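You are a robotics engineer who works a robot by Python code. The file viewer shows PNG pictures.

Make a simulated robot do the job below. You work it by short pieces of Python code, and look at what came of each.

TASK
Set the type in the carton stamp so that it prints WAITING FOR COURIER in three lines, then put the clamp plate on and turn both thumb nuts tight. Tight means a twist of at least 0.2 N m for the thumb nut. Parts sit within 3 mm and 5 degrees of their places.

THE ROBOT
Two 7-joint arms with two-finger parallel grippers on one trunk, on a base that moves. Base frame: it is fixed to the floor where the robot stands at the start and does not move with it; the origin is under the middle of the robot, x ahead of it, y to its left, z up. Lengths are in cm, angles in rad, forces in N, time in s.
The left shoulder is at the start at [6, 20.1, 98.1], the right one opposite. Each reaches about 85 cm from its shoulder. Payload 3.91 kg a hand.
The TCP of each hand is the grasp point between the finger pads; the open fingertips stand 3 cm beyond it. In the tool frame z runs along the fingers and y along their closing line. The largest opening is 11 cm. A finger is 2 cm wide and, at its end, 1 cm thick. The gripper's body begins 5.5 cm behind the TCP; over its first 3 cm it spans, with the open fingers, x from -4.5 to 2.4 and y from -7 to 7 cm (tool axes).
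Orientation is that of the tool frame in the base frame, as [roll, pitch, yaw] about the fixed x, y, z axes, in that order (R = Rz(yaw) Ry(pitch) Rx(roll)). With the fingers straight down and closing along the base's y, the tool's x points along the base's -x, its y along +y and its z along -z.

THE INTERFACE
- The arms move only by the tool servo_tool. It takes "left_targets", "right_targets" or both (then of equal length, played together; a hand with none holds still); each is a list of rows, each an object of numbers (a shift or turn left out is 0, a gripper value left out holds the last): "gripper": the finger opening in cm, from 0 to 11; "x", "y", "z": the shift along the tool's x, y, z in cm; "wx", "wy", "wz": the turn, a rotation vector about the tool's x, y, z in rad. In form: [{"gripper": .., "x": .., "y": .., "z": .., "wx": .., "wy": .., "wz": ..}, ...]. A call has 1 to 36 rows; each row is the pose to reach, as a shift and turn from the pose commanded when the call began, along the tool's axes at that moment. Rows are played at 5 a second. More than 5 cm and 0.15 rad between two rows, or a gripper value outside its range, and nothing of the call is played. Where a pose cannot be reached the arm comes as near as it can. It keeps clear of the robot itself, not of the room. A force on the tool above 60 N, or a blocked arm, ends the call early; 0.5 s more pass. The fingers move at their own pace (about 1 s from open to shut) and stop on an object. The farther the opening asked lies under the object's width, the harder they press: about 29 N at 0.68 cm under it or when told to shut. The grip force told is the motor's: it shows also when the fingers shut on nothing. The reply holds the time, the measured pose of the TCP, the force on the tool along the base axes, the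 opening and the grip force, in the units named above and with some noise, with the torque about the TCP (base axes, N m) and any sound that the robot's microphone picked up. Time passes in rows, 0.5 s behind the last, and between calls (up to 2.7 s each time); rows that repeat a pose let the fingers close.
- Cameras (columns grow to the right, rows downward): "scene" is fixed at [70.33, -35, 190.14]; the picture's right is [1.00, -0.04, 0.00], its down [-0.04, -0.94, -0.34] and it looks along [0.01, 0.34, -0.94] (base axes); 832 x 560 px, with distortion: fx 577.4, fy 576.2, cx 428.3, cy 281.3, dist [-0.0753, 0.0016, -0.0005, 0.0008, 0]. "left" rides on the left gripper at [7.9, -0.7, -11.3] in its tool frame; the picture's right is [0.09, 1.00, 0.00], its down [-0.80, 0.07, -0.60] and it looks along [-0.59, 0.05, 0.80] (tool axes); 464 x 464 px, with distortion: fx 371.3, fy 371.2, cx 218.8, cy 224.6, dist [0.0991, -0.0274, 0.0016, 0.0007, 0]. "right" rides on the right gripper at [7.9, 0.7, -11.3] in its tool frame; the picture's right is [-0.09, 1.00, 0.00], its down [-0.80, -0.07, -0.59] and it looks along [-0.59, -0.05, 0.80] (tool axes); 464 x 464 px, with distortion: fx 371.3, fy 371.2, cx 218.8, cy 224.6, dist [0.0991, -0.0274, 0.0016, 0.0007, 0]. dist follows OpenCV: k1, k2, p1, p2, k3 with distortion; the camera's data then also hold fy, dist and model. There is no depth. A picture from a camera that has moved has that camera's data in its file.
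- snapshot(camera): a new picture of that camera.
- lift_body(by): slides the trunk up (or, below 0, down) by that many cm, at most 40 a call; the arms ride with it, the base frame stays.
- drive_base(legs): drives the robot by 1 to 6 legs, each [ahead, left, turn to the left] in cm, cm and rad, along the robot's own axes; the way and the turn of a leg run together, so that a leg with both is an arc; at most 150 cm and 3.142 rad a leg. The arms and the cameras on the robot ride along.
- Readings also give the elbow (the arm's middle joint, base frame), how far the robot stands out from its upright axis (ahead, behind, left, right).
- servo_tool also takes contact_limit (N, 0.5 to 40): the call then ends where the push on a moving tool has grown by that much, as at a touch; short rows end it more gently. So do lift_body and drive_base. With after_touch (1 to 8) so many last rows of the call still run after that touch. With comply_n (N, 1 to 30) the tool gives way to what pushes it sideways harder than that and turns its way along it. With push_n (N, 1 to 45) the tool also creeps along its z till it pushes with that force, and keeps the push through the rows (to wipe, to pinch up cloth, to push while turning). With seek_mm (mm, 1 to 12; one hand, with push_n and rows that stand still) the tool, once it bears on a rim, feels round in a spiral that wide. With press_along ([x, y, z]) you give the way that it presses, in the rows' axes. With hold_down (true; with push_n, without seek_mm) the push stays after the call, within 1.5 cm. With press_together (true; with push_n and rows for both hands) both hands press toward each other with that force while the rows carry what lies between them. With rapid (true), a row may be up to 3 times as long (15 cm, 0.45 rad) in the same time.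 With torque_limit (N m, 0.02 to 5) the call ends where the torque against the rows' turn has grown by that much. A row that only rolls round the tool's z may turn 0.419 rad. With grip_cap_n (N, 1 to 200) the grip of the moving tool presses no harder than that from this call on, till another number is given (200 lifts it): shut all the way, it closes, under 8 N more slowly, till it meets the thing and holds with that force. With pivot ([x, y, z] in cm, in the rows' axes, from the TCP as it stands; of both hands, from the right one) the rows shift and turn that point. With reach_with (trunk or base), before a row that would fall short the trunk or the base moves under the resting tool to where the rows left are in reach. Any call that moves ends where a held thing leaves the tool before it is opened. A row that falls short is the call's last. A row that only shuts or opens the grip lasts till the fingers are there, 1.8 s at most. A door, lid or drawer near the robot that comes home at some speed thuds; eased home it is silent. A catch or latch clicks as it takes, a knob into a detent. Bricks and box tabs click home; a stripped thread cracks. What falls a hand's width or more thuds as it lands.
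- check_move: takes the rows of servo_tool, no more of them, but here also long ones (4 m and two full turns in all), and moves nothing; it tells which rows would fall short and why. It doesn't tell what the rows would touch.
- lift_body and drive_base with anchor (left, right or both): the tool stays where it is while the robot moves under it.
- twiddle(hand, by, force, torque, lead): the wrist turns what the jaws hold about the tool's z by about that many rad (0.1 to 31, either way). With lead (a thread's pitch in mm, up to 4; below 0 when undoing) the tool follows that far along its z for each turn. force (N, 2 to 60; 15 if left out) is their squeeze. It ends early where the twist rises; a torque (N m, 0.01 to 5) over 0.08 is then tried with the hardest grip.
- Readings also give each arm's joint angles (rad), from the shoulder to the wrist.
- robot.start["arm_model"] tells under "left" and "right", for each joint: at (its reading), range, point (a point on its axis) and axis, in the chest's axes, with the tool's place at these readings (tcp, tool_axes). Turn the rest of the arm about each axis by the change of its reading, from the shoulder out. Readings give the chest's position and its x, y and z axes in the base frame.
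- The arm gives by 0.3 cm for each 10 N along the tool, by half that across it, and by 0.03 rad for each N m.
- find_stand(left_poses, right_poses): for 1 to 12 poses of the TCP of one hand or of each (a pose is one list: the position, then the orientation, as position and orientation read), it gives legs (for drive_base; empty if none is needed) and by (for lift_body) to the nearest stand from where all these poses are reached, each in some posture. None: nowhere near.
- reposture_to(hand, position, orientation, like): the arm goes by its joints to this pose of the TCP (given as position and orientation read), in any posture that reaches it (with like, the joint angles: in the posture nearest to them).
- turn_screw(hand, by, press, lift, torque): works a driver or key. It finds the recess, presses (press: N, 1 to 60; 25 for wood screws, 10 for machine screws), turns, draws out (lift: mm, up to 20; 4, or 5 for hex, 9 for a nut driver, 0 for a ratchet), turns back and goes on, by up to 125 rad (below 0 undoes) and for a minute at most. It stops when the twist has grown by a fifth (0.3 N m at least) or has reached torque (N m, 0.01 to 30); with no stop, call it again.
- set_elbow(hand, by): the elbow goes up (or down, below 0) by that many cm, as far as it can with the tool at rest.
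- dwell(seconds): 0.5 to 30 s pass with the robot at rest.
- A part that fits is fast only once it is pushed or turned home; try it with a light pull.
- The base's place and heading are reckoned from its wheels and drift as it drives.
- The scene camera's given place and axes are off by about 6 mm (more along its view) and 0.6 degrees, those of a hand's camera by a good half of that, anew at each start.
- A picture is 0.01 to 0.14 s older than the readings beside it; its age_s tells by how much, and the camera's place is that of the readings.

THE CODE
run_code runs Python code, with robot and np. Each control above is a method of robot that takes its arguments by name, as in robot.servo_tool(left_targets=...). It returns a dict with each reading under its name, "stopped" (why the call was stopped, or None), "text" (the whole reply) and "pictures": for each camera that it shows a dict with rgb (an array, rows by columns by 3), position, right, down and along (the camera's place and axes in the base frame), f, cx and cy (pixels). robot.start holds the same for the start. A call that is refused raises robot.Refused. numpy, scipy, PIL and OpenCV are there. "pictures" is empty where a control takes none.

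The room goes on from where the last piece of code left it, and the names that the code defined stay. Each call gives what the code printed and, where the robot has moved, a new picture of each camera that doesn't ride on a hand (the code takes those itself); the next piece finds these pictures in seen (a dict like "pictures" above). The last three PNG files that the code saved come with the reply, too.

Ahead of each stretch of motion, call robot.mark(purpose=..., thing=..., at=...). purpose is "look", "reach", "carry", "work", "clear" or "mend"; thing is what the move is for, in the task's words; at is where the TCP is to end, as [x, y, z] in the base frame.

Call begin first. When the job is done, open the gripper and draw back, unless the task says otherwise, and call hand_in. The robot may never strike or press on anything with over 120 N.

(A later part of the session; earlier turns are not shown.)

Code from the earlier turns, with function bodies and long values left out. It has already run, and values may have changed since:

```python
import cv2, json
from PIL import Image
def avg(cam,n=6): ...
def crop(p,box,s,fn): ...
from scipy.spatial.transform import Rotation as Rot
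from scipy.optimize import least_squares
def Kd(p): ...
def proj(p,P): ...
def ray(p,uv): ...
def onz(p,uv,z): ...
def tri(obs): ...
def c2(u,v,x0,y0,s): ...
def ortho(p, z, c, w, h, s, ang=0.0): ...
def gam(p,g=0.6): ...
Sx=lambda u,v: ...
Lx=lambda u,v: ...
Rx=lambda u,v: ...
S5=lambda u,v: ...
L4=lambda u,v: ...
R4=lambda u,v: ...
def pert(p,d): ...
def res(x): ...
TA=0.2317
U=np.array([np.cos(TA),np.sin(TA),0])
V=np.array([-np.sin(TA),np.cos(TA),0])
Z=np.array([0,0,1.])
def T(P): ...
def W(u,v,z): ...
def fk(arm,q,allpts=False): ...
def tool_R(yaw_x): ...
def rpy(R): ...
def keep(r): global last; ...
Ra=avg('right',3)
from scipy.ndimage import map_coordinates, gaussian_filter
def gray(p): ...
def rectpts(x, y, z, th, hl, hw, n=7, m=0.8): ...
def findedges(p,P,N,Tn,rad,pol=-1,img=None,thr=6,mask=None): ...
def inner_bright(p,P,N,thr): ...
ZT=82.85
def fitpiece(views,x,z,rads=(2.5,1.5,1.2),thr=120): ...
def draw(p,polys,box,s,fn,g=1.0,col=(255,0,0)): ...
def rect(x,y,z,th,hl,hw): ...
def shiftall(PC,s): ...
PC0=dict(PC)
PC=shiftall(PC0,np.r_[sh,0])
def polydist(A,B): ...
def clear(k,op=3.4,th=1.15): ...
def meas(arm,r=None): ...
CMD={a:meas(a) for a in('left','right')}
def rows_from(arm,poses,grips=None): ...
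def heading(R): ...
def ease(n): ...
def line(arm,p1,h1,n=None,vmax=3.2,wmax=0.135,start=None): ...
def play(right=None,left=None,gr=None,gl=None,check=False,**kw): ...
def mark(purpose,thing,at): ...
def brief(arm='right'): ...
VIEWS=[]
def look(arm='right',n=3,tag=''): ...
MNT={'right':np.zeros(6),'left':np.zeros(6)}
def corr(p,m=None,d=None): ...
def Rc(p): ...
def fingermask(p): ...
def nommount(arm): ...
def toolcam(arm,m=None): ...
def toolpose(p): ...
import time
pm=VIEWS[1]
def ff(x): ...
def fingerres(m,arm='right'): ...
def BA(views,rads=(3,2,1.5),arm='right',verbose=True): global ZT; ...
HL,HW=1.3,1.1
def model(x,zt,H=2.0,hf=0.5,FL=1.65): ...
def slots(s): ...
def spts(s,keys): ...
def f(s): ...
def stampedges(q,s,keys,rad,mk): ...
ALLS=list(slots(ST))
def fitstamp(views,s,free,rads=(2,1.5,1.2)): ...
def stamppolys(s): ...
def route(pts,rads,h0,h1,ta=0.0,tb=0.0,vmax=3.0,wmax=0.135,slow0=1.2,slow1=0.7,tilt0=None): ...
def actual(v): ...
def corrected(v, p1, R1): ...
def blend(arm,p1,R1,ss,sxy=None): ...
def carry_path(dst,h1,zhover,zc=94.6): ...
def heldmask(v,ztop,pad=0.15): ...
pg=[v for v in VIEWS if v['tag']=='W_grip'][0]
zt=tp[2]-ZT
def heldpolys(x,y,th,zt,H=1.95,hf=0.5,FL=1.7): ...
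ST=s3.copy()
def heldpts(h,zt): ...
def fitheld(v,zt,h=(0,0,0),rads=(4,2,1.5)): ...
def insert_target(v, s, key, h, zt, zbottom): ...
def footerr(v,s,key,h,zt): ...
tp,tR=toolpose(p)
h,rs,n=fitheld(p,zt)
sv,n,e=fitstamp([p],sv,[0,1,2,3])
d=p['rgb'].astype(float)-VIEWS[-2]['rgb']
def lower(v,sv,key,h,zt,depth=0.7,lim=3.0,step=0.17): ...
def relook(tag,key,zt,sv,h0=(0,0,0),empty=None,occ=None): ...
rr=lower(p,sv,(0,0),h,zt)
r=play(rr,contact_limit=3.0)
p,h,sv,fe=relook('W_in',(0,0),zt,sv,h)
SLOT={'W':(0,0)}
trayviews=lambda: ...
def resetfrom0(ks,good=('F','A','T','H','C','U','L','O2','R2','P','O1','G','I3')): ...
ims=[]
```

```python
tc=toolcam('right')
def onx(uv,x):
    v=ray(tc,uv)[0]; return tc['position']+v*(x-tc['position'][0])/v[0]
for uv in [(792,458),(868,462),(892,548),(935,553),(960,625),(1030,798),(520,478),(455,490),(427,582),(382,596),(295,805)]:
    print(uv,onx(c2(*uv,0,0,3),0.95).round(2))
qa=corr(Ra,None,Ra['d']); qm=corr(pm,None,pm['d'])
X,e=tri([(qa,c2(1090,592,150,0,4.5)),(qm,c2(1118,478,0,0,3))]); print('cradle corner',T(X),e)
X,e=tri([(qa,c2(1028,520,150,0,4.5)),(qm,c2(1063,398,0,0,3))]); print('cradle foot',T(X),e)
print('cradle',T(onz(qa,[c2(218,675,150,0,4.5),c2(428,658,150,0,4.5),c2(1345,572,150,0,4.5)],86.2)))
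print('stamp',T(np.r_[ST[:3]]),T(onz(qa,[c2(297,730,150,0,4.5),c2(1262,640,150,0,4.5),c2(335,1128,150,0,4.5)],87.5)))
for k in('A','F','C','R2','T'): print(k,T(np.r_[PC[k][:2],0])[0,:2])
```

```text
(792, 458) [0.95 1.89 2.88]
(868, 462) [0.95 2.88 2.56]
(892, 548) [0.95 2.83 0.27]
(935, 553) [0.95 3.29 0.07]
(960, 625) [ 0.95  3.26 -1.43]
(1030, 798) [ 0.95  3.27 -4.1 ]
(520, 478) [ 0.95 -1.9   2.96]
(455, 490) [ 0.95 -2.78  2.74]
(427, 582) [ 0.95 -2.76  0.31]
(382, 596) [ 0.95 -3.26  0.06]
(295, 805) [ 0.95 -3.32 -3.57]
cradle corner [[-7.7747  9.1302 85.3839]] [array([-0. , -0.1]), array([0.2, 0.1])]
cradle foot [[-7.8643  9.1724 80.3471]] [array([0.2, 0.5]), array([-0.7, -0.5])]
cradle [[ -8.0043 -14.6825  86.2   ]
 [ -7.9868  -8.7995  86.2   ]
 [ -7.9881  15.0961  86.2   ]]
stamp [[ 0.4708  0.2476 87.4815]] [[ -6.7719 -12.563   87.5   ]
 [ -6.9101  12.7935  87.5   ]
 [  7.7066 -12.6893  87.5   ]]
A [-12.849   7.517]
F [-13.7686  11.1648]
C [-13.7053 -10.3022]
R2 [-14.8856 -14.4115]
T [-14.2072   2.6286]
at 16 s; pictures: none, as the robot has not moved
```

```python
def settle_cmd(arm,rr,v=None):
    # after a touch the commanded pose lies on the rows' line, as deep as the tool got
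    z=meas(arm)[0][2] if v is None else (meas(arm)[0][2]+toolpose(v)[0][2])/2
    CMD[arm]=(np.r_[rr[-1][0][:2],z],rr[-1][1])
settle_cmd('right',rr,p)
ERRS=[]
def fetch_path(k,psi_hint,ztcp,off=(0,0,0),zc=94.0):
    x=PC[k]; p0,R0_=CMD['right']; h0=heading(R0_)
    hs=[x[2]+np.pi/2+i*np.pi for i in range(-3,4)]; h1=min(hs,key=lambda h:abs(h-(TA+np.pi+np.radians(psi_hint))))
    dst=np.r_[x[:2],ztcp]+off; gap=-9.5-T(dst)[0,0]
    return route([p0,np.r_[p0[:2],zc+.6],np.r_[dst[:2],zc+.6],dst],[(zc+.6-p0[2]-1.6,5.0),(min(8.0,2.0+0.5*gap),min(6.5,zc+.6-ztcp-3.0))],h0,h1,ta=2.0,tb=3.0,slow0=0.9,slow1=0.7),h1
def localize(v,rads=(4,2.5,1.5)):
    # the view's own small pose correction, from the blocks in the tray
    d=np.zeros(6); mk=fingermask(v)|v.get('occ',False); ks=v['pieces']
    for rad in rads:
        q=corr(v,None,d); A=[]
        for k in ks:
            y=PC[k]; P,N,Tn=rectpts(y[0],y[1],ZT,y[2],1.293,1.093); c=proj(q,P.mean(0))[0]
            if not(-30<c[0]<494 and -30<c[1]<300): continue
            e,n,ok,w=findedges(q,P,N,Tn,rad,thr=9,mask=mk); ok&=inner_bright(q,P,N,110); A.append((P[ok],e[ok],n[ok]))
        P,e,n=[np.vstack(a) for a in zip(*A)]
        f=lambda d:np.r_[((proj(corr(v,None,d),P)-e)*n).sum(1),0.35*d/np.array([.06,.06,.06,.0015,.0015,.0015])]
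        o=least_squares(f,d,loss='cauchy',f_scale=0.4); d=o.x
    v['d']=d; return len(P),np.sqrt(np.mean(o.fun**2))
def logerr(v,kind):
    tp,tR=actual(v); e=tp-v['cmd'][0]; w=Rot.from_matrix(tR@v['cmd'][1].T).as_rotvec()
    ERRS.append((kind,T(tp)[0],np.degrees(heading(tR)-TA-np.pi),np.array([e@U,e@V,e[2],w@U,w@V,w[2]]))); print('  track',kind,ERRS[-1][3].round(3))
GD=0.95
def gripped(k):
    global p,zt
    p=look(tag=k+'_grip'); p['pieces']=[j for j in PC if j not in SLOT and j!=k]; p['occ']=heldmask(p,2.0)
    print('  loc',localize(p),p['d'].round(3)); logerr(p,'grip'); zt=actual(p)[0][2]-ZT; print('  zt',round(zt,3))
def fetch(k,psi,op=3.4,off=(0,0,-0.1),prev='W'):
    rr,h1=fetch_path(k,psi,ZT-GD+3,np.array(off))
    hold=CMD['right']; n0=2
    # let go and draw back, then on to the next block
    mark('reach','type '+k[0],rr[-1][0])
    rows=[hold]+rr+[rr[-1]]; g=[op]+[None]*len(rr)+[1.5]; assert len(rows)<=36,len(rows)
    r=play(rows,gr=g); brief(); gripped(k); return r
rr,h1=fetch_path('A',-70,ZT-GD+3,np.array([0.05,0.1,-0.1])); print(np.c_[T(np.array([a for a,b in rr])),[np.degrees(heading(b)-TA-np.pi) for a,b in rr]].round(1))
```

```text
[[  5.2  -6.9  92.  -90. ]
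 [  4.8  -6.6  93.5 -89.6]
 [  3.3  -5.3  94.4 -88.4]
 [  1.1  -3.6  94.6 -86.6]
 [ -1.1  -1.8  94.6 -84.5]
 [ -3.4  -0.   94.6 -82.2]
 [ -5.6   1.8  94.6 -79.7]
 [ -7.8   3.6  94.6 -77.3]
 [-10.1   5.4  94.6 -74.9]
 [-11.9   6.9  93.3 -72.8]
 [-12.6   7.5  90.7 -71. ]
 [-12.8   7.6  88.5 -69.8]
 [-12.8   7.6  86.7 -69.3]
 [-12.8   7.6  85.3 -69.3]
 [-12.8   7.6  84.5 -69.3]]
at 16 s; pictures: none, as the robot has not moved
```

```python
def release(k,op=3.4,up=2.2):
    global p
    p0,R0_=CMD['right']; rr=[(p0,R0_)]+[(p0+up*s*Z,R0_) for s in(.3,.7,1)]
    mark('clear','type '+k[0],rr[-1][0]); play(rr,gr=[op,None,None,None])
    p=look(tag=k+'_left'); p['pieces']=[]; return p
def fetch_path(k,psi_hint,ztcp,off=(0,0,0),zc=94.0):
    x=PC[k]; p0,R0_=CMD['right']; h0=heading(R0_)
    hs=[x[2]+np.pi/2+i*np.pi for i in range(-3,4)]; h1=min(hs,key=lambda h:abs(h-(TA+np.pi+np.radians(psi_hint))))
    dst=np.r_[x[:2],ztcp]+off; gap=-9.5-T(dst)[0,0]
    return route([p0,np.r_[p0[:2],zc+.6],np.r_[dst[:2],zc+.6],dst],[(zc+.6-p0[2],2.5),(min(8.0,2.0+0.5*gap),min(6.5,zc+.6-ztcp-3.0))],h0,h1,ta=0.5,tb=3.0,slow0=1.2,slow1=0.7),h1
def fetch(k,psi,off=(0,0,-0.1)):
    rr,h1=fetch_path(k,psi,ZT-GD+3,np.array(off))
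    mark('reach','type '+k[0],rr[-1][0])
    rows=rr+[rr[-1]]; g=[None]*len(rr)+[1.5]; assert len(rows)<=36,len(rows)
    r=play(rows,gr=g); brief(); gripped(k); return r
pl=release('W')
a=draw(corr(pl),stamppolys(ST),(100,20,340,260),3.5,None,0.7)
fetch('A',-70,off=(0.05,0.1,-0.1))
b=draw(corr(p,None,p['d']),[rect(x[0],x[1],ZT,x[2],HL,HW) for k,x in PC.items() if k not in SLOT],(100,20,340,260),3.5,None,0.7)
Image.fromarray(np.hstack([a,b])).save('a.png')
```

```text
right t 21.0 T [-13.03   7.57  84.43] psi -69.6 err [-0.24 -0.09 -0.04] [-0.0059  0.0016 -0.004 ] F [0.6, 0.4, 0.1] grip 2.48 29.0 q [-0.298, 0.698, 0.117, 1.766, -0.524, 0.894, 1.983] stopped None
  loc (13, np.float64(0.3988427875698192)) [ 0.03   0.048  0.046 -0.    -0.001 -0.   ]
  track grip [-0.1   -0.067 -0.003 -0.004  0.001 -0.001]
  zt 1.947
at 21 s; pictures: scene, a.png
```

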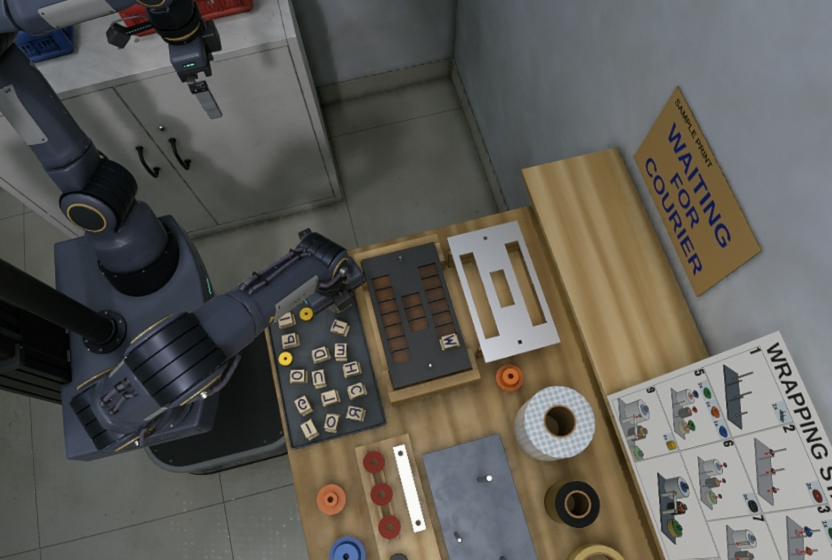

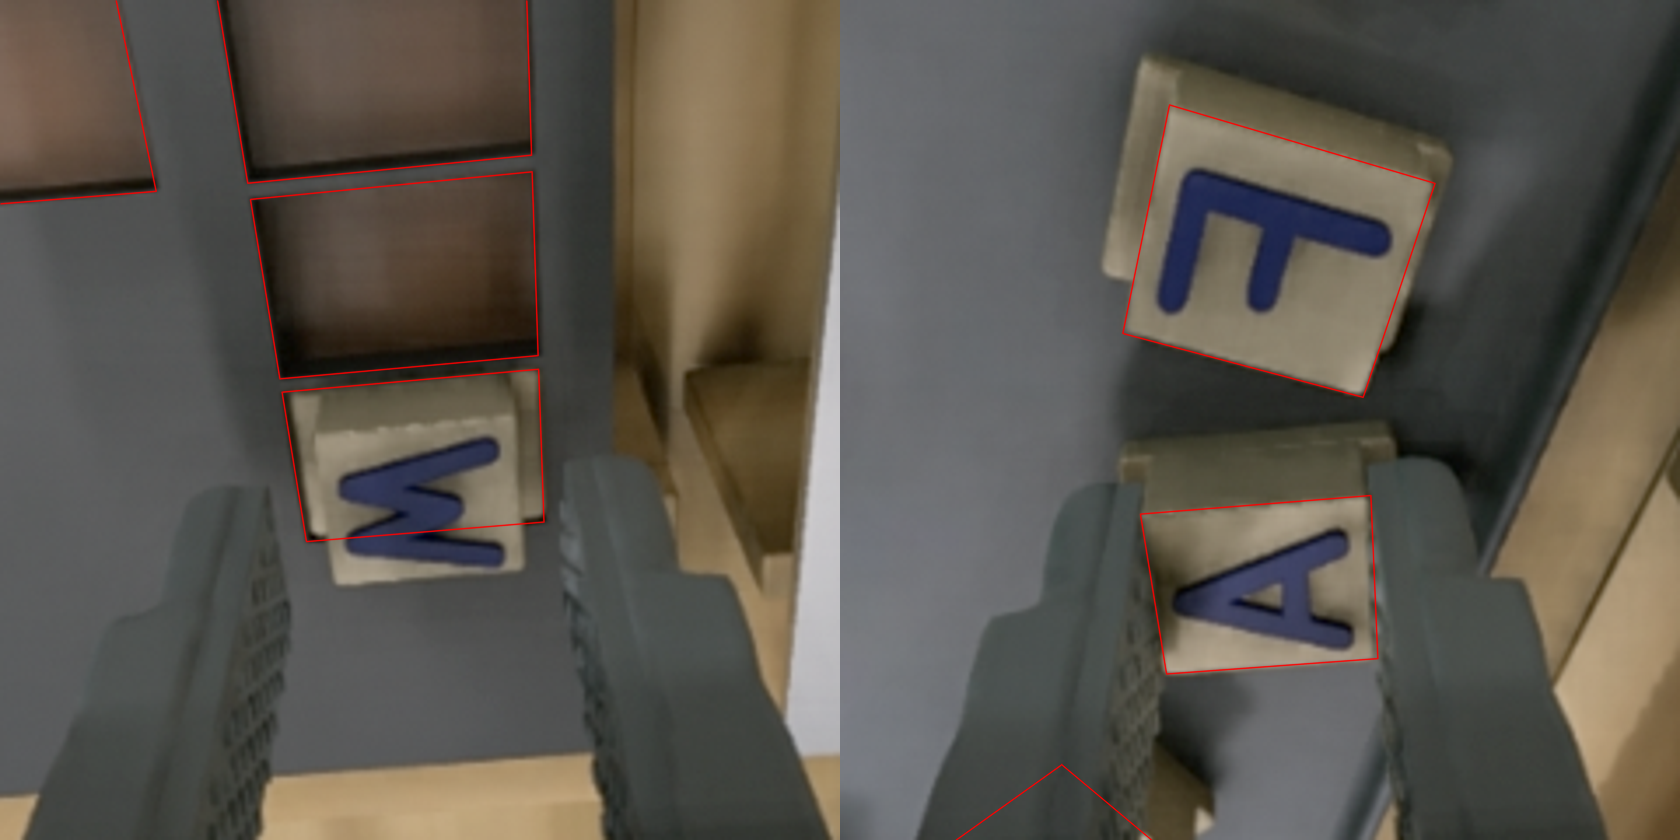

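```python
MP={'zt':np.array([ZT]),'st':ST[:4].copy(),'sd':ST[4:].copy(),'so':np.array([7.25,12.7]),'bias':np.zeros(3),'pz':np.array([1.4])}
for k in PC: MP['p'+k]=PC[k].copy()
MP['sW']=np.zeros(3)
PRI={'zt':1,'st':np.array([1,1,1,.1]),'sd':.1,'so':.3,'pz':.2}
def Sfull(mp): return np.r_[mp['st'],mp['sd']]
def g_tray(k): return (['p'+k,'zt'],lambda mp:rectpts(mp['p'+k][0],mp['p'+k][1],mp['zt'][0],mp['p'+k][2],1.3,1.1),'top')
def g_pock(keys): return (['st','sd'],lambda mp:spts(Sfull(mp),keys),'pock')
def g_outer(): return (['st','so'],lambda mp:rectpts(mp['st'][0],mp['st'][1],mp['st'][2],mp['st'][3],mp['so'][0],mp['so'][1],n=40,m=0.97),'outer')
def setpose(mp,k):
    s=Sfull(mp); c=slots(s)[SLOT[k]]; o=mp['s'+k]; return np.r_[c+o[0]*U[:2]+o[1]*V[:2],s[2]+mp['pz'][0],s[3]+o[2]]
def g_set(k):
    def g(mp): x=setpose(mp,k); return rectpts(x[0],x[1],x[2],x[3],1.3,1.1)
    return (['st','sd','pz','s'+k],g,'set')
def boxmask(q,k,mp,pad=0.08):
    x=setpose(mp,k); P=np.vstack([rect(x[0],x[1],x[2]+.15,x[3],1.3+pad,1.1+pad),rect(x[0],x[1],x[2]-1.4,x[3],1.3+pad,1.1+pad)])
    m=np.zeros((464,464),np.uint8); uv=proj(q,P)
    if np.abs(uv).max()<1500 and inview(q,P.mean(0,keepdims=True),1.0)[0]: cv2.fillConvexPoly(m,cv2.convexHull(uv.round().astype(np.int32)),1)
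    return m>0
def inview(q,P,lim=0.72):
    Q=(P-q['position'])@Rc(q).T; return (Q[:,2]>1)&(np.abs(Q[:,0])<lim*Q[:,2])&(np.abs(Q[:,1])<lim*Q[:,2])
def detect(v,mp,m,d,rad):
    q=corr(v,m,d); mk=fingermask(v)|v.get('occ',False); G=[]; rgb=v['rgb'].astype(float)
    for k in v.get('pieces',[]):
        g=g_tray(k); P,N,Tn=g[1](mp); iv=inview(q,P)
        if iv.sum()<4: continue
        e,n,ok,w=findedges(q,P,N,Tn,rad,thr=9,mask=mk); ok&=iv&inner_bright(q,P,N,85)
        if ok.sum()>2: G.append((g,e,n,ok))
    if v.get('stamp'):
        st=v.get('set',[]); bm={k:boxmask(q,k,mp) for k in st}; mk2=mk.copy()
        for b in bm.values(): mk2|=b
        keys=[s for s in ALLS if s not in [SLOT[k] for k in st]]
        if keys:
            g=g_pock(keys); e,n,ok,sn=stampedges(q,Sfull(mp),keys,rad,mk2); ok&=inview(q,g[1](mp)[0])
            if ok.sum()>2: G.append((g,e,n,ok))
        g=g_outer(); P,N,Tn=g[1](mp); vis=((q['position']-P)*N).sum(1)<-0.5
        e,n,ok,w=findedges(q,P,N,Tn,rad,pol=1,img=rgb[...,0]*.8+rgb[...,1]*.2,thr=10,mask=mk2); ok&=vis&inview(q,P)
        if ok.sum()>2: G.append((g,e,n,ok))
        for k in st:
            g=g_set(k); P,N,Tn=g[1](mp); iv=inview(q,P)
            if iv.sum()<4: continue
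            e,n,ok,w=findedges(q,P,N,Tn,min(rad,2.0),thr=12,mask=mk); ok&=iv&inner_bright(q,P,N,85)
            # only edges that stand against the dark stamp
            o=proj(q,P+0.15*N); ob=map_coordinates(rgb[...,0]-rgb[...,2],[o[:,1],o[:,0]],order=1); og=map_coordinates(gray(v),[o[:,1],o[:,0]],order=1)
            ok&=(((q['position']-P)*N).sum(1)<0)&((ob<12)|(og<70))
            if ok.sum()>2: G.append((g,e,n,ok))
    return G
SDV=np.array([.05,.05,.05,.0012,.0012,.0012])
def GBA(views,free,rads=(2,1.5),mount=True,arm='right',verbose=True,sdv=SDV):
    names=[k for k in free]; idx={}; n=0
    for k in names: idx[k]=slice(n,n+len(MP[k])); n+=len(MP[k])
    im=slice(n,n+6); n+=6; iv=[slice(n+6*i,n+6*i+6) for i in range(len(views))]; n+=6*len(views)
    MP0={k:MP[k].copy() for k in names}
    for v in views: v.setdefault('d',np.zeros(6))
    for rad in rads:
        D=[detect(v,MP,MNT[arm],v['d'],rad) for v in views]
        for it in range(4):
            H=np.zeros((n,n)); b=np.zeros(n); stats=[]
            def add(sl,r,sd): 
                w=np.broadcast_to(1/np.asarray(sd,float)**2,r.shape); H[sl,sl]+=np.diag(w); b[sl]-=w*r
            for k in names:
                if k[0]=='s' and k not in('st','sd','so'): add(idx[k],MP[k],[.025,.025,.012])
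                else: add(idx[k],MP[k]-MP0[k],PRI.get(k,0.3))
            if mount:
                add(im,MNT[arm],[.25,.25,.25,.004,.004,.004]); r0=fingerres(MNT[arm],arm); J=np.array([(fingerres(MNT[arm]+1e-5*e,arm)-r0)/1e-5 for e in np.eye(6)]).T
                H[im,im]+=J.T@J; b[im]-=J.T@r0
            else: add(im,np.zeros(6),1e-6)
            for v,G,sl in zip(views,D,iv):
                add(sl,v['d'],sdv); q=corr(v,MNT[arm],v['d']); rs={}
                for (pn,gen,kind),e,nn,ok in G:
                    P=gen(MP)[0][ok]; e=e[ok]; nn=nn[ok]; u0=proj(q,P); r=((u0-e)*nn).sum(1)
                    dP=np.array([((proj(q,P+1e-4*a)-u0)*nn).sum(1)/1e-4 for a in np.eye(3)]).T
                    J=np.zeros((len(r),n)); cr=np.cross(P-q['position'],dP)
                    J[:,sl]=np.c_[-dP,-cr]; J[:,im]=np.c_[-dP@v['Rn'].T,cr@v['Rn'].T]
                    for k in pn:
                        if k in idx:
                            for j in range(len(MP[k])):
                                mp=dict(MP); mp[k]=MP[k].copy(); mp[k][j]+=1e-4; J[:,idx[k].start+j]=((gen(mp)[0][ok]-P)/1e-4*dP).sum(1)
                    if kind in('top','set'):
                        r=r+MP['bias'][0]
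                        if 'bias' in idx: J[:,idx['bias'].start]=1
                    w=1/(1+(r/0.5)**2)/0.5**2; nz=np.flatnonzero(np.abs(J).sum(0)); Jz=J[:,nz]
                    H[np.ix_(nz,nz)]+=Jz.T@(Jz*w[:,None]); b[nz]-=Jz.T@(w*r); rs.setdefault(kind,[]).append(r)
                stats.append({k:(len(np.concatenate(a)),round(float(np.median(np.abs(np.concatenate(a)))),2)) for k,a in rs.items()})
            dx=np.linalg.solve(H,b)
            for k in names: MP[k]=MP[k]+dx[idx[k]]
            if mount: MNT[arm]=MNT[arm]+dx[im]
            for v,sl in zip(views,iv): v['d']=v['d']+dx[sl]
    C=np.linalg.inv(H); sd=np.sqrt(np.diag(C))
    if verbose:
        if mount: print('mount',MNT[arm].round(4),sd[im].round(4),toolcam(arm)['position'])
        for k in names:
            if k[0]!='p' or k=='pz': print(k,MP[k].round(4),sd[idx[k]].round(4))
        for v,s in zip(views,stats): print(v['tag'],v['d'].round(3),s)
    sync(); return stats,[C[s,s] for s in iv]
def sync():
    global ZT,ST
    ZT=MP['zt'][0]; ST=Sfull(MP)
    for k in PC: PC[k]=MP['p'+k]
for v in VIEWS:
    if v['arm']=='right' and (v['tag'] in('start','W_mid') or 'over' in v['tag'] or '_in' in v['tag'] or 'left' in v['tag']): v['stamp']=True
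pl['set']=['W']
RV=lambda:[v for v in VIEWS if v['arm']=='right' and v['tag']!='W_over3']
t0=time.time(); GBA(RV(),list(MP),rads=(3,2,1.5)); print(time.time()-t0)
```

```text
mount [-0.0111  0.0613  0.0488 -0.0021  0.0022  0.0016] [0.0231 0.0215 0.0424 0.0009 0.0011 0.0011] [  7.8412   0.6926 -11.2873]
zt [82.4642] [0.0478]
st [69.9091 -4.0224 87.4794  0.2363] [0.0269 0.0266 0.0449 0.0014]
sd [2.4819 4.603  1.7352 1.1427] [0.0033 0.0065 0.0032 0.0021]
so [ 7.3056 12.9174] [0.0096 0.0153]
bias [-0.0285  0.      0.    ] [0.0234 0.3    0.3   ]
pz [1.3502] [0.0451]
sW [ 0.0199 -0.0022  0.0042] [0.011  0.023  0.0081]
start [-0.025 -0.097 -0.009 -0.002 -0.     0.   ] {'top': (378, 0.09), 'pock': (236, 0.17), 'outer': (75, 0.92)}
W_mid [-0.019  0.007 -0.004  0.001  0.001  0.001] {'top': (380, 0.08), 'pock': (17, 0.09), 'outer': (7, 0.09)}
W_hover [-0.052  0.05   0.031  0.001  0.001 -0.001] {'top': (183, 0.09)}
W_grip [ 0.014 -0.02  -0.075 -0.001  0.001  0.   ] {'top': (111, 0.17)}
W_over [ 0.069 -0.004  0.063 -0.    -0.001  0.   ] {'pock': (65, 0.13), 'outer': (29, 0.1)}
W_over2 [ 0.006 -0.006 -0.012 -0.001 -0.    -0.   ] {'pock': (58, 0.13), 'outer': (29, 0.08)}
W_in [-0.074  0.021 -0.042  0.001 -0.    -0.   ] {'pock': (53, 0.14), 'outer': (26, 0.07)}
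W_left [ 0.041 -0.012  0.011 -0.001 -0.001 -0.001] {'pock': (66, 0.14), 'outer': (30, 0.1), 'set': (13, 0.12)}
A_grip [ 0.037  0.064  0.036  0.    -0.     0.   ] {'top': (30, 0.12)}
7.465213298797607
at 21 s; pictures: none, as the robot has not moved
```

```python
MP['sd']=np.array([2.48,4.6,1.737,1.142]); sync()
PH=2.0; PF=1.675; PHF=0.6
def fitheld(v,zt,h=(0,0,0),rads=(5,2.5,2),foot=True):
    tc=toolcam(v['arm']); tc['rgb']=v['rgb']; h=np.array(h,float); rgb=v['rgb'].astype(float); img=rgb[...,0]*.6+rgb[...,1]*.6-rgb[...,2]*.2
    for rad in rads:
        P,N,Tn=heldpts(h,zt); e,n,ok,w=findedges(tc,P,N,Tn,rad,img=img,thr=4)
        ok[11:22]&=inner_bright(dict(tc,g=rgb[...,0]-rgb[...,2]),P,N,4)[11:22]
        if not foot: ok[:11]=False; ok[22:]=False
        r=((proj(tc,P)-e)*n).sum(1); md=lambda a,b:np.median(r[a:b][ok[a:b]]) if ok[a:b].sum()>1 else np.nan
        rs=np.array([md(0,11),md(11,22),md(22,26),md(26,30)])
        sc=[abs(((proj(tc,P[i:i+1]+0.01*N[i])-proj(tc,P[i:i+1]))*n[i]).sum())/0.01 for i in(5,16,23,27)]
        a=np.array([-(rs[0]+HB[0])/sc[0],(rs[1]+HB[1])/sc[1]]); h[0]+=np.nanmean(a) if np.isfinite(a).any() else 0
    dy=(-rs[2]/sc[2]+rs[3]/sc[3])/2
    return h,np.r_[a-np.nanmean(a),dy],ok.sum()
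HB=[0,0]
for v in VIEWS:
    if v['tag'] in('W_grip','W_over','W_over2','W_over3'): print(v['tag'],fitheld(v,actual(pg)[0][2]-ZT))
zt=actual(p)[0][2]-ZT; print(zt,fitheld(p,zt))
h,rs,n=fitheld(p,zt)
tc=toolcam('right'); tc['rgb']=p['rgb']
a=draw(tc,heldpolys(*h,zt,2.0,.6,1.7),(165,110,275,225),7,None,0.7)
tc['rgb']=VIEWS[5]['rgb']; z_=actual(pg)[0][2]-ZT
b=draw(tc,heldpolys(*fitheld(VIEWS[5],z_)[0],z_,2.0,.6,1.7),(165,110,275,225),7,None,0.7)
Image.fromarray(np.hstack([a,b])).save('a.png')
```

```text
W_grip (array([-0.0494,  0.    ,  0.    ]), array([ 0.0241, -0.0241,  0.02  ]), np.int64(24))
W_over (array([-0.0492,  0.    ,  0.    ]), array([ 0.0287, -0.0287, -0.0085]), np.int64(27))
W_over2 (array([-0.0486,  0.    ,  0.    ]), array([ 0.0312, -0.0312, -0.0076]), np.int64(27))
W_over3 (array([-0.0481,  0.    ,  0.    ]), array([ 0.0304, -0.0304,  0.0009]), np.int64(27))
1.9826740377723269 (array([-0.0467,  0.    ,  0.    ]), array([ 0.0299, -0.0299, -0.0008]), np.int64(30))
at 21 s; pictures: a.png
```

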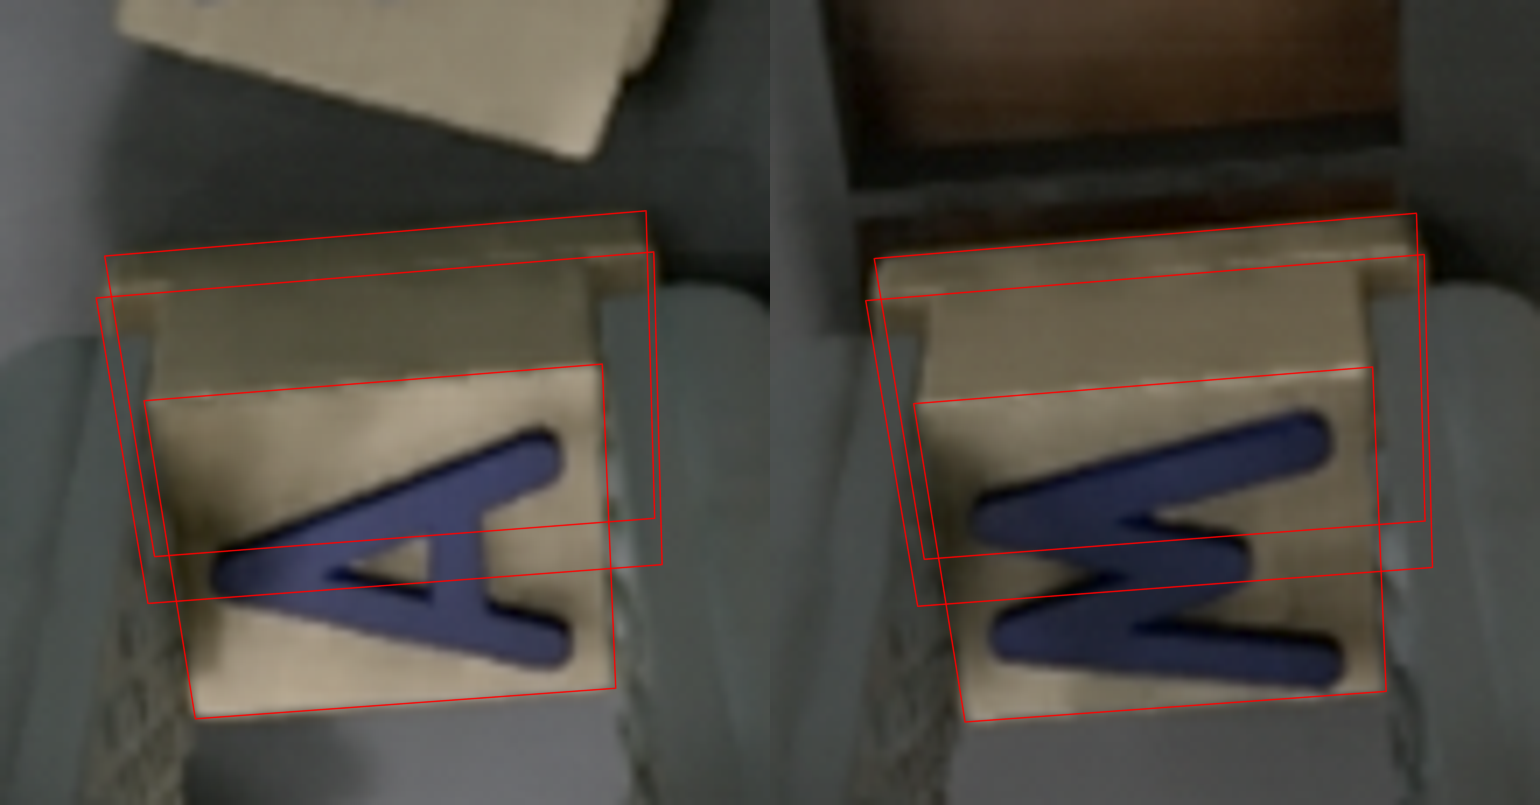

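```python
HB=[0.57,0.6]
def locstamp(tag,key,show=True):
    global p
    p=look(tag=tag); p['pieces']=[]; p['occ']=heldmask(p,zt); p['stamp']=True; p['set']=list(SLOT)
    st,C=GBA([p],[],rads=(5,3,1.5),mount=False,verbose=False)
    fe=footerr(p,ST,key,h,zt); print(' ',tag,'d',p['d'].round(3),st[0],'foot',fe[0].round(3),'tilt',fe[1].round(4)); return fe[0]
def stampshot(box=(60,0,400,270),s=2.6):
    q=corr(p,None,p['d']); tp,tR=actual(p)
    pol=stamppolys(ST)+[rect(ST[0],ST[1],ST[2],ST[3],*MP['so'])]+[rect(*setpose(MP,k),1.3,1.1) for k in SLOT]
    pol=[P for P in pol if inview(q,P,0.9).all()]
    return draw(q,pol,box,s,None,0.7)
def carry(k,key,side,hov=0.55,ff=(0,0,0)):
    R1=tool_R(ST[3]+np.pi+side*np.pi/2)
    dst=np.r_[slots(ST)[key],ST[2]+hov]-R1@np.array([h[0],h[1],zt+PH])-(ff[0]*U+ff[1]*V+ff[2]*Z)
    rr=carry_path(dst,ST[3]+np.pi+side*np.pi/2,dst[2]); assert len(rr)<=36,len(rr)
    # the letter's top must end toward the far side
    turn=heading(rr[-1][1])-heading(CMD['right'][1]); res=(PC[k][2]+turn-ST[3]+np.pi)%(2*np.pi)-np.pi
    assert abs(res)<0.1 or (k[0] in 'ION' and abs(abs(res)-np.pi)<0.1),res
    mark('carry','type '+k[0],rr[-1][0]); play(rr); brief(); fe=locstamp(k+'_over',key); logerr(p,'over'); return fe
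def carry_path(dst,h1,zhover,zc=95.0):
    p0,R0_=CMD['right']; h0=heading(R0_)
    a=np.r_[p0[:2],zc+0.4]; b=np.r_[dst[:2],zc+0.4]; c=np.r_[dst[:2],zhover]
    gap=-9.5-T(p0)[0,0]
    return route([p0,a,b,c],[(min(8.0,2.5+0.6*gap),min(8,2+gap)),(4.0,zc+0.4-zhover-1.4)],h0,h1,ta=2.8,tb=1.8,slow1=0.5)
h,rs,n=fitheld(p,zt); print(h,rs)
fe=carry('A',(0,1),+1,ff=(-0.11,-0.06,0.05))
Image.fromarray(stampshot((0,0,464,290),3)).save('a.png')
```

```text
[-0.0444  0.      0.    ] [ 0.0011 -0.0011 -0.0005]
right t 26.5 T [ 5.21 -4.88 91.97] psi 90.3 err [ 0.   -0.2   0.01] [-0.0045 -0.0027  0.0015] F [0.4, 0.7, -0.9] grip 2.48 29.0 q [0.148, 0.963, 0.625, 0.935, -0.845, 1.497, -1.176] stopped None
  A_over d [ 0.057 -0.078  0.013 -0.001 -0.001 -0.001] {'pock': (94, 0.15), 'outer': (9, 0.16)} foot [ 0.021 -0.12   0.495  0.001] tilt [-0.0051 -0.0044]
  track over [-0.102 -0.156 -0.005 -0.006 -0.003  0.001]
at 26 s; pictures: scene, a.png
```

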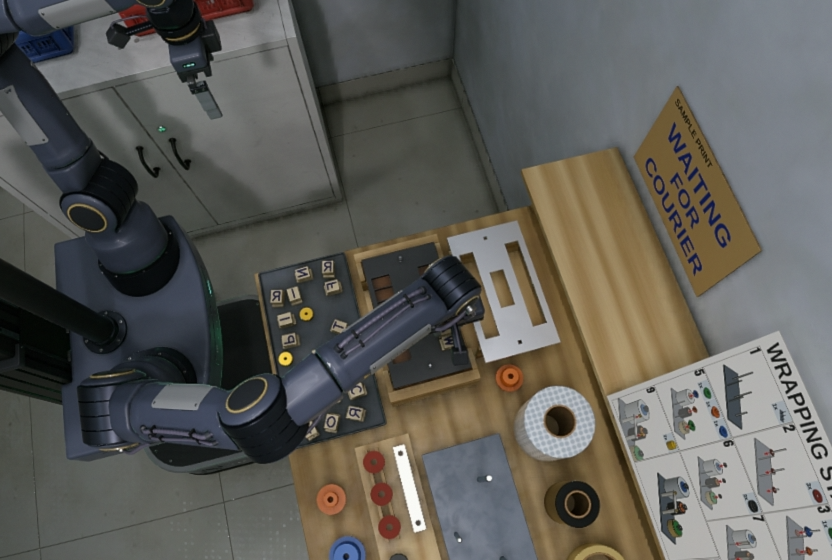

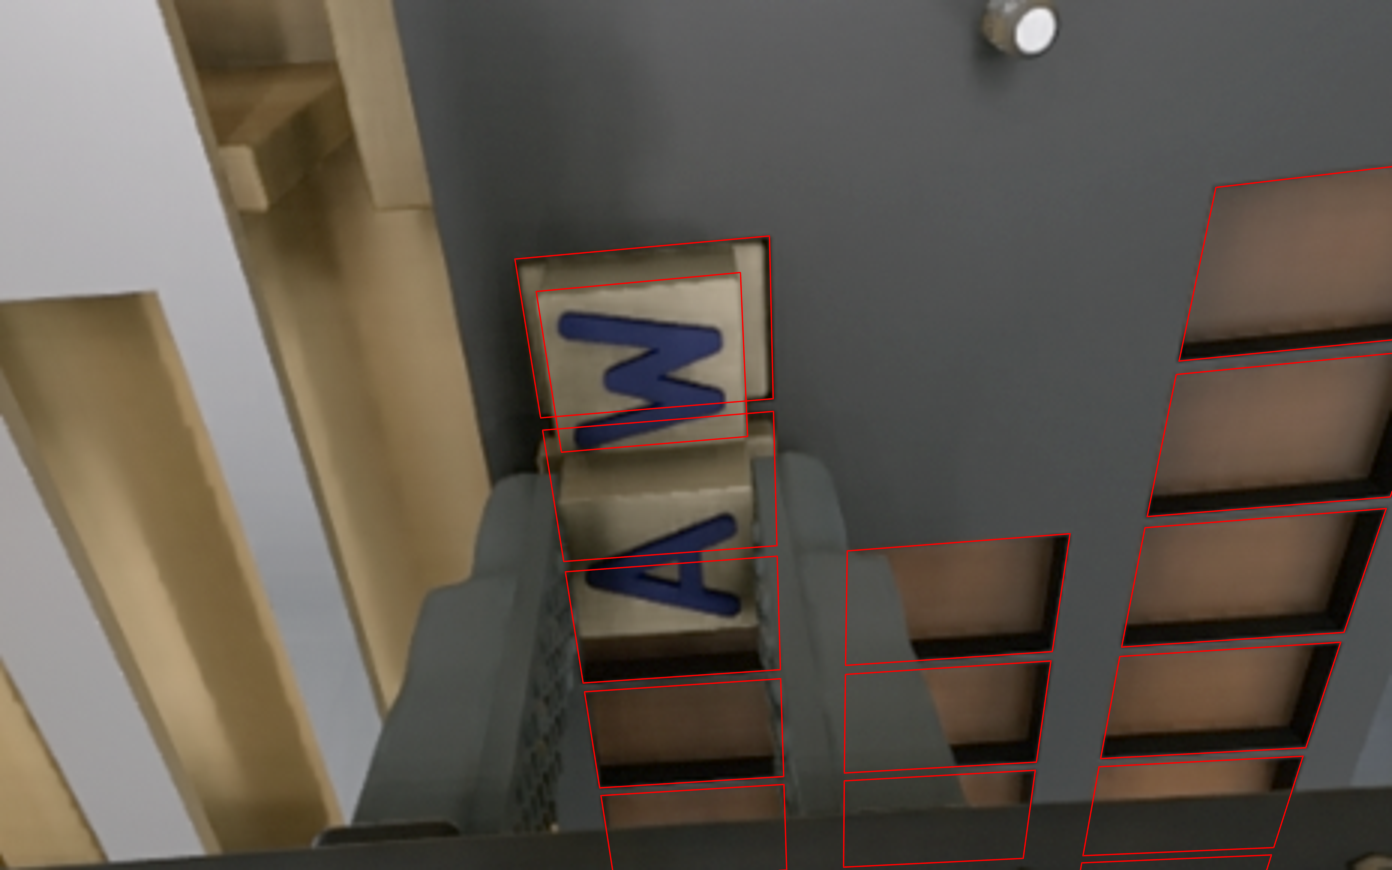

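```python
def lower(v,key,depth=0.8,step=0.17):
    z0=footerr(v,ST,key,h,zt)[0][2]; zs=[]; z=z0
    while z>0.6: z=max(0.45,z-0.45); zs.append(z)
    if z>0.3: z=z-0.18; zs.append(z)
    elif not zs: zs.append(z)
    n=int(np.ceil((z+depth)/step)); zs+=list(np.linspace(z,-depth,n+1)[1:])
    return [corrected(v,*insert_target(v,ST,key,h,zt,ST[2]+z)) for z in zs]
def insert(k,key,lim=3.0):
    rr=lower(p,key); mark('carry','type '+k[0],rr[-1][0]+0.2*Z)
    r=play(rr,contact_limit=lim); print('  ',r['stopped'] and r['stopped'][:22],r['right_force'],r['right_torque'])
    fe=locstamp(k+'_in',key)
    if r['stopped']:
        CMD['right']=(np.r_[rr[-1][0][:2],(meas('right')[0][2]+toolpose(p)[0][2])/2],rr[-1][1]); p['cmd']=CMD['right']
    logerr(p,'in'); return fe
fe=insert('A',(0,1))
Image.fromarray(stampshot((0,0,464,290),3)).save('a.png')
```

```text
stopped in row 8 (righ [0.6, -2.0, -0.6] [-0.03, 0.01, 0.01]
  A_in d [ 0.043 -0.029  0.048 -0.001 -0.001 -0.001] {'pock': (69, 0.18), 'outer': (9, 0.1)} foot [ 0.007  0.067 -0.623  0.001] tilt [0.002  0.0046]
  track in [-0.079 -0.102 -0.011 -0.003  0.001  0.002]
at 29 s; pictures: scene, a.png
```

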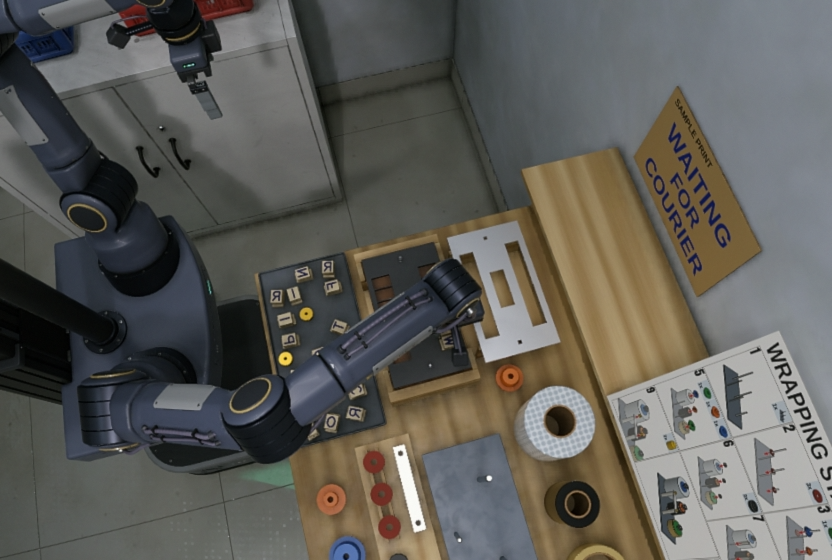

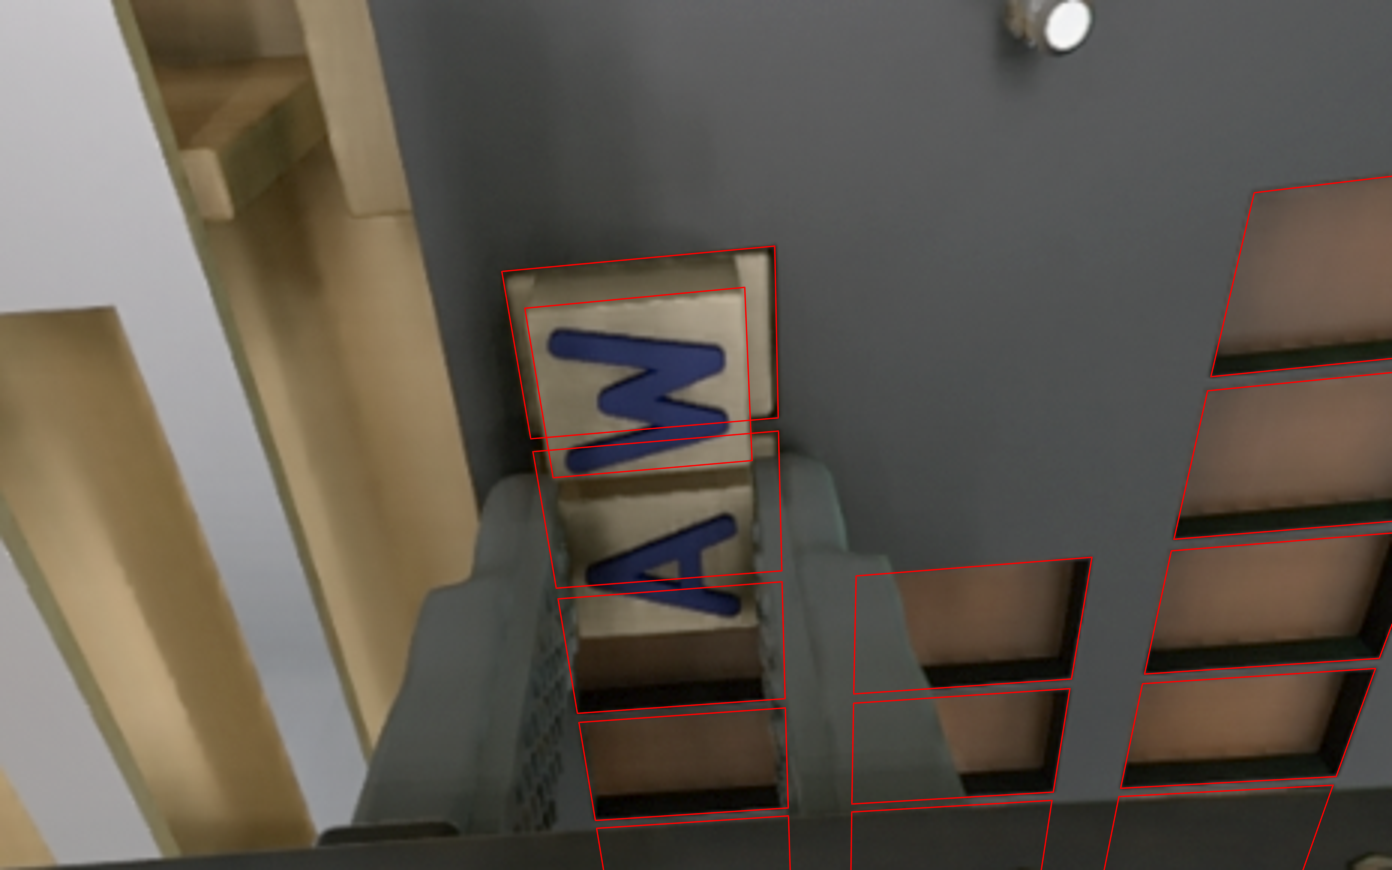

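```python
def g_set(k):
    def g(mp):
        x=setpose(mp,k); A=rectpts(x[0],x[1],x[2],x[3],1.3,1.1); B=rectpts(x[0],x[1],mp['st'][2]+mp['fl'][1],x[3],mp['fl'][0],1.1)
        return [np.vstack([a,b[:14]]) for a,b in zip(A,B)]
    return (['st','sd','pz','fl','s'+k],g,'set')
MP['fl']=np.array([1.69,-0.03]); PRI['fl']=0.05
def detect(v,mp,m,d,rad):
    q=corr(v,m,d); mk=fingermask(v)|v.get('occ',False); G=[]; rgb=v['rgb'].astype(float)
    for k in v.get('pieces',[]):
        g=g_tray(k); P,N,Tn=g[1](mp); iv=inview(q,P)
        if iv.sum()<4: continue
        e,n,ok,w=findedges(q,P,N,Tn,rad,thr=9,mask=mk); ok&=iv&inner_bright(q,P,N,85)
        if ok.sum()>2: G.append((g,e,n,ok))
    if v.get('stamp'):
        st=v.get('set',[]); bm={k:boxmask(q,k,mp) for k in st}; mk2=mk.copy()
        for b in bm.values(): mk2|=b
        keys=[s for s in ALLS if s not in [SLOT[k] for k in st]]
        if keys:
            g=g_pock(keys); e,n,ok,sn=stampedges(q,Sfull(mp),keys,rad,mk2); ok&=inview(q,g[1](mp)[0])
            if ok.sum()>2: G.append((g,e,n,ok))
        g=g_outer(); P,N,Tn=g[1](mp); vis=((q['position']-P)*N).sum(1)<-0.5
        e,n,ok,w=findedges(q,P,N,Tn,rad,pol=1,img=rgb[...,0]*.8+rgb[...,1]*.2,thr=10,mask=mk2); ok&=vis&inview(q,P)
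        if ok.sum()>2 and v['tag']!='start': G.append((g,e,n,ok))
        for k in st:
            g=g_set(k); P,N,Tn=g[1](mp); iv=inview(q,P)
            if iv.sum()<4: continue
            e,n,ok,w=findedges(q,P,N,Tn,min(rad,2.5),thr=10,mask=mk); ok&=iv&inner_bright(q,P,N,60)
            ok[:28]&=(((q['position']-P)*N).sum(1)<-0.5)[:28]
            a=np.clip(proj(q,P).round().astype(int),0,463); ok[28:]&=~mk2[a[28:,1],a[28:,0]]
            if ok.sum()>2: G.append((g,e,n,ok))
    return G
def left(k,key,op=3.4,refit=True):
    global p
    SLOT[k]=key; MP['s'+k]=np.zeros(3)
    release(k,op); p['stamp']=True; p['set']=list(SLOT)
    GBA([p],[],rads=(5,3),mount=False,verbose=False)
    vs=[v for v in RV() if v.get('stamp') and v.get('set')][-9:]
    st,C=GBA(vs,['s'+j for j in SLOT],rads=(2,1.5),mount=False,verbose=False)
    print('  left',k,st[-1],'in pocket',MP['s'+k].round(3)); return stampshot()
def gripshot(box=(60,0,400,270),s=2.6):
    q=corr(p,None,p['d']); return draw(q,[P for P in[rect(x[0],x[1],ZT,x[2],HL,HW) for k,x in PC.items() if k not in SLOT] if inview(q,P,0.9).all()],box,s,None,0.7)
def gripped(k):
    global p,zt,h
    p=look(tag=k+'_grip'); p['pieces']=[j for j in PC if j not in SLOT and j!=k]; p['occ']=heldmask(p,2.0)
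    st,C=GBA([p],[],rads=(5,3,1.5),mount=False,verbose=False); logerr(p,'grip'); zt=actual(p)[0][2]-ZT
    h,rs,n=fitheld(p,zt); print('  grip',k,st[0],'d',p['d'].round(3),'sdz',np.sqrt(C[0][2,2]).round(3),'zt',round(zt,3),'held',h.round(3),rs.round(3))
def show(*ims): Image.fromarray(np.hstack(ims)).save('a.png')
def ffw(u,v,z): return -(u*U+v*V+z*Z)
a=left('A',(0,1),op=3.3)
fetch('I3',15,off=ffw(-0.1,-0.07,0.02))
show(a,gripshot())
```

```text
left A {'pock': (99, 0.13), 'outer': (11, 0.15), 'set': (53, 0.17)} in pocket [0.002 0.058 0.005]
right t 34.8 T [-23.93 -14.95  84.52] psi 14.7 err [-0.27 -0.05  0.03] [-0.0045 -0.0035  0.0014] F [0.1, -0.3, -0.1] grip 2.51 28.7 q [0.55, 0.237, 0.391, 2.206, -0.663, 0.763, 0.073] stopped None
  track grip [-0.05   0.091 -0.061 -0.006 -0.002  0.   ]
  grip I3 {'top': (43, 0.13)} d [ 0.064 -0.059 -0.087 -0.001  0.    -0.   ] sdz 0.023 zt 1.969 held [0.103 0.    0.   ] [-0.011  0.011  0.012]
at 35 s; pictures: scene, a.png
```

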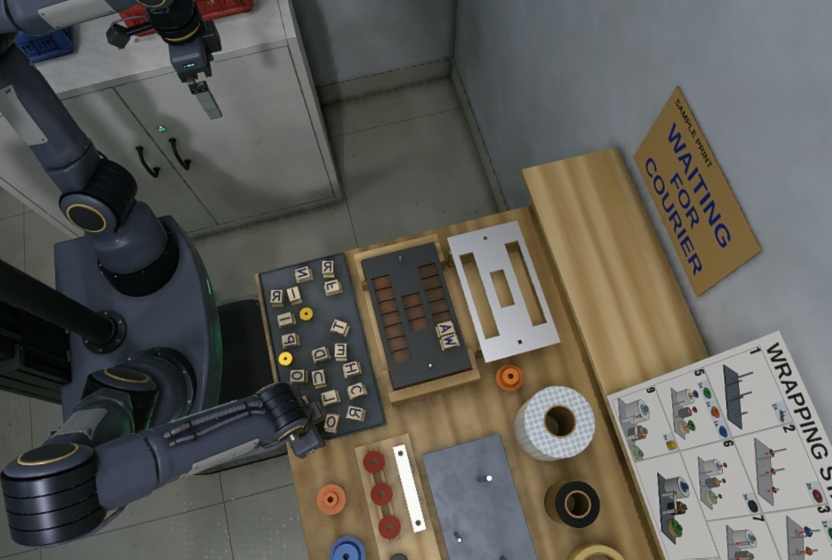

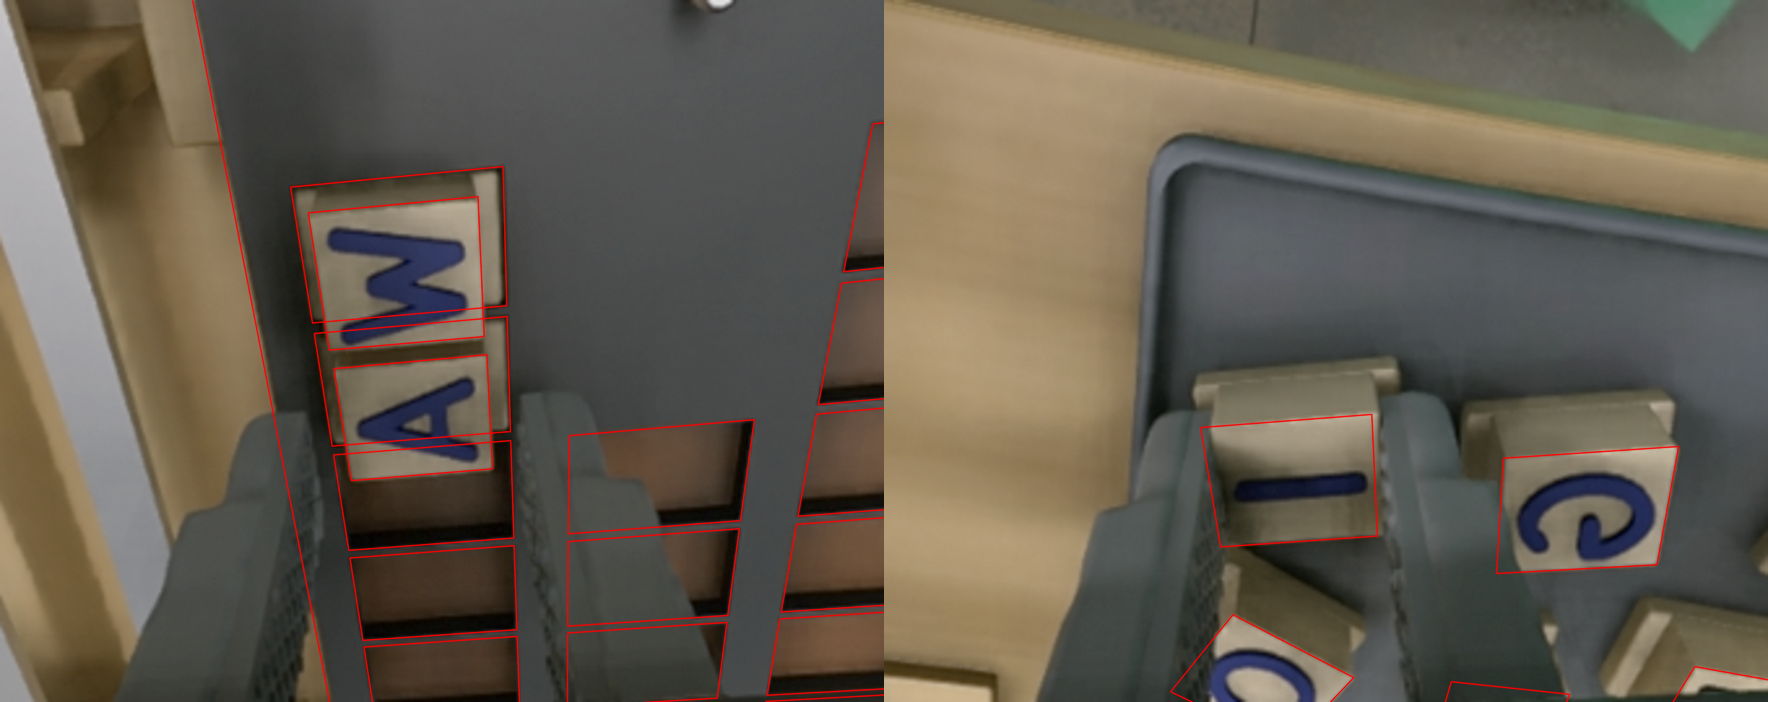

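```python
def full(verbose=True):
    fr=[k for k in MP if k not in('sd',)]
    st,C=GBA(RV(),fr,rads=(1.8,1.5),verbose=False)
    if verbose: print('mount',MNT['right'].round(4),toolcam('right')['position'],'zt',MP['zt'],'st',MP['st'],'pz',MP['pz'],'fl',MP['fl'],'so',MP['so'],{k:MP['s'+k].round(3).tolist() for k in SLOT})
full()
zt=actual(p)[0][2]-ZT; h,rs,n=fitheld(p,zt); print(zt,h,rs)
fe=carry('I3',(0,2),+1,ff=(-0.10,-0.13,0.0))
show(stampshot((0,0,464,290),2.6))
```

```text
mount [ 0.0086  0.0904 -0.0074 -0.0039  0.0035  0.0021] [  7.8495   0.7131 -11.3498] zt [82.5398] st [69.8883 -3.9641 87.5113  0.2373] pz [1.4032] fl [ 1.6865 -0.0466] so [ 7.3023 12.8915] {'W': [0.032, 0.024, 0.002], 'A': [-0.004, 0.038, 0.004]}
1.9280542816562445 [0.135 0.    0.   ] [-0.0091  0.0091  0.0114]
right t 38.8 T [ 5.09 -2.03 91.87] psi 90.3 err [-0.1  -0.18 -0.12] [-0.0055  0.0013 -0.0005] F [-0.4, 1.2, -0.6] grip 2.51 29.4 q [0.103, 0.995, 0.639, 0.916, -0.86, 1.515, -1.127] stopped None
  I3_over d [-0.06   0.118  0.004  0.     0.     0.   ] {'pock': (116, 0.14), 'outer': (9, 0.12), 'set': (53, 0.2)} foot [ 0.061  0.008  0.453 -0.001] tilt [-0.0068  0.0008]
  track over [-0.029 -0.097 -0.098 -0.006  0.002 -0.001]
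at 39 s; pictures: scene, a.png
```

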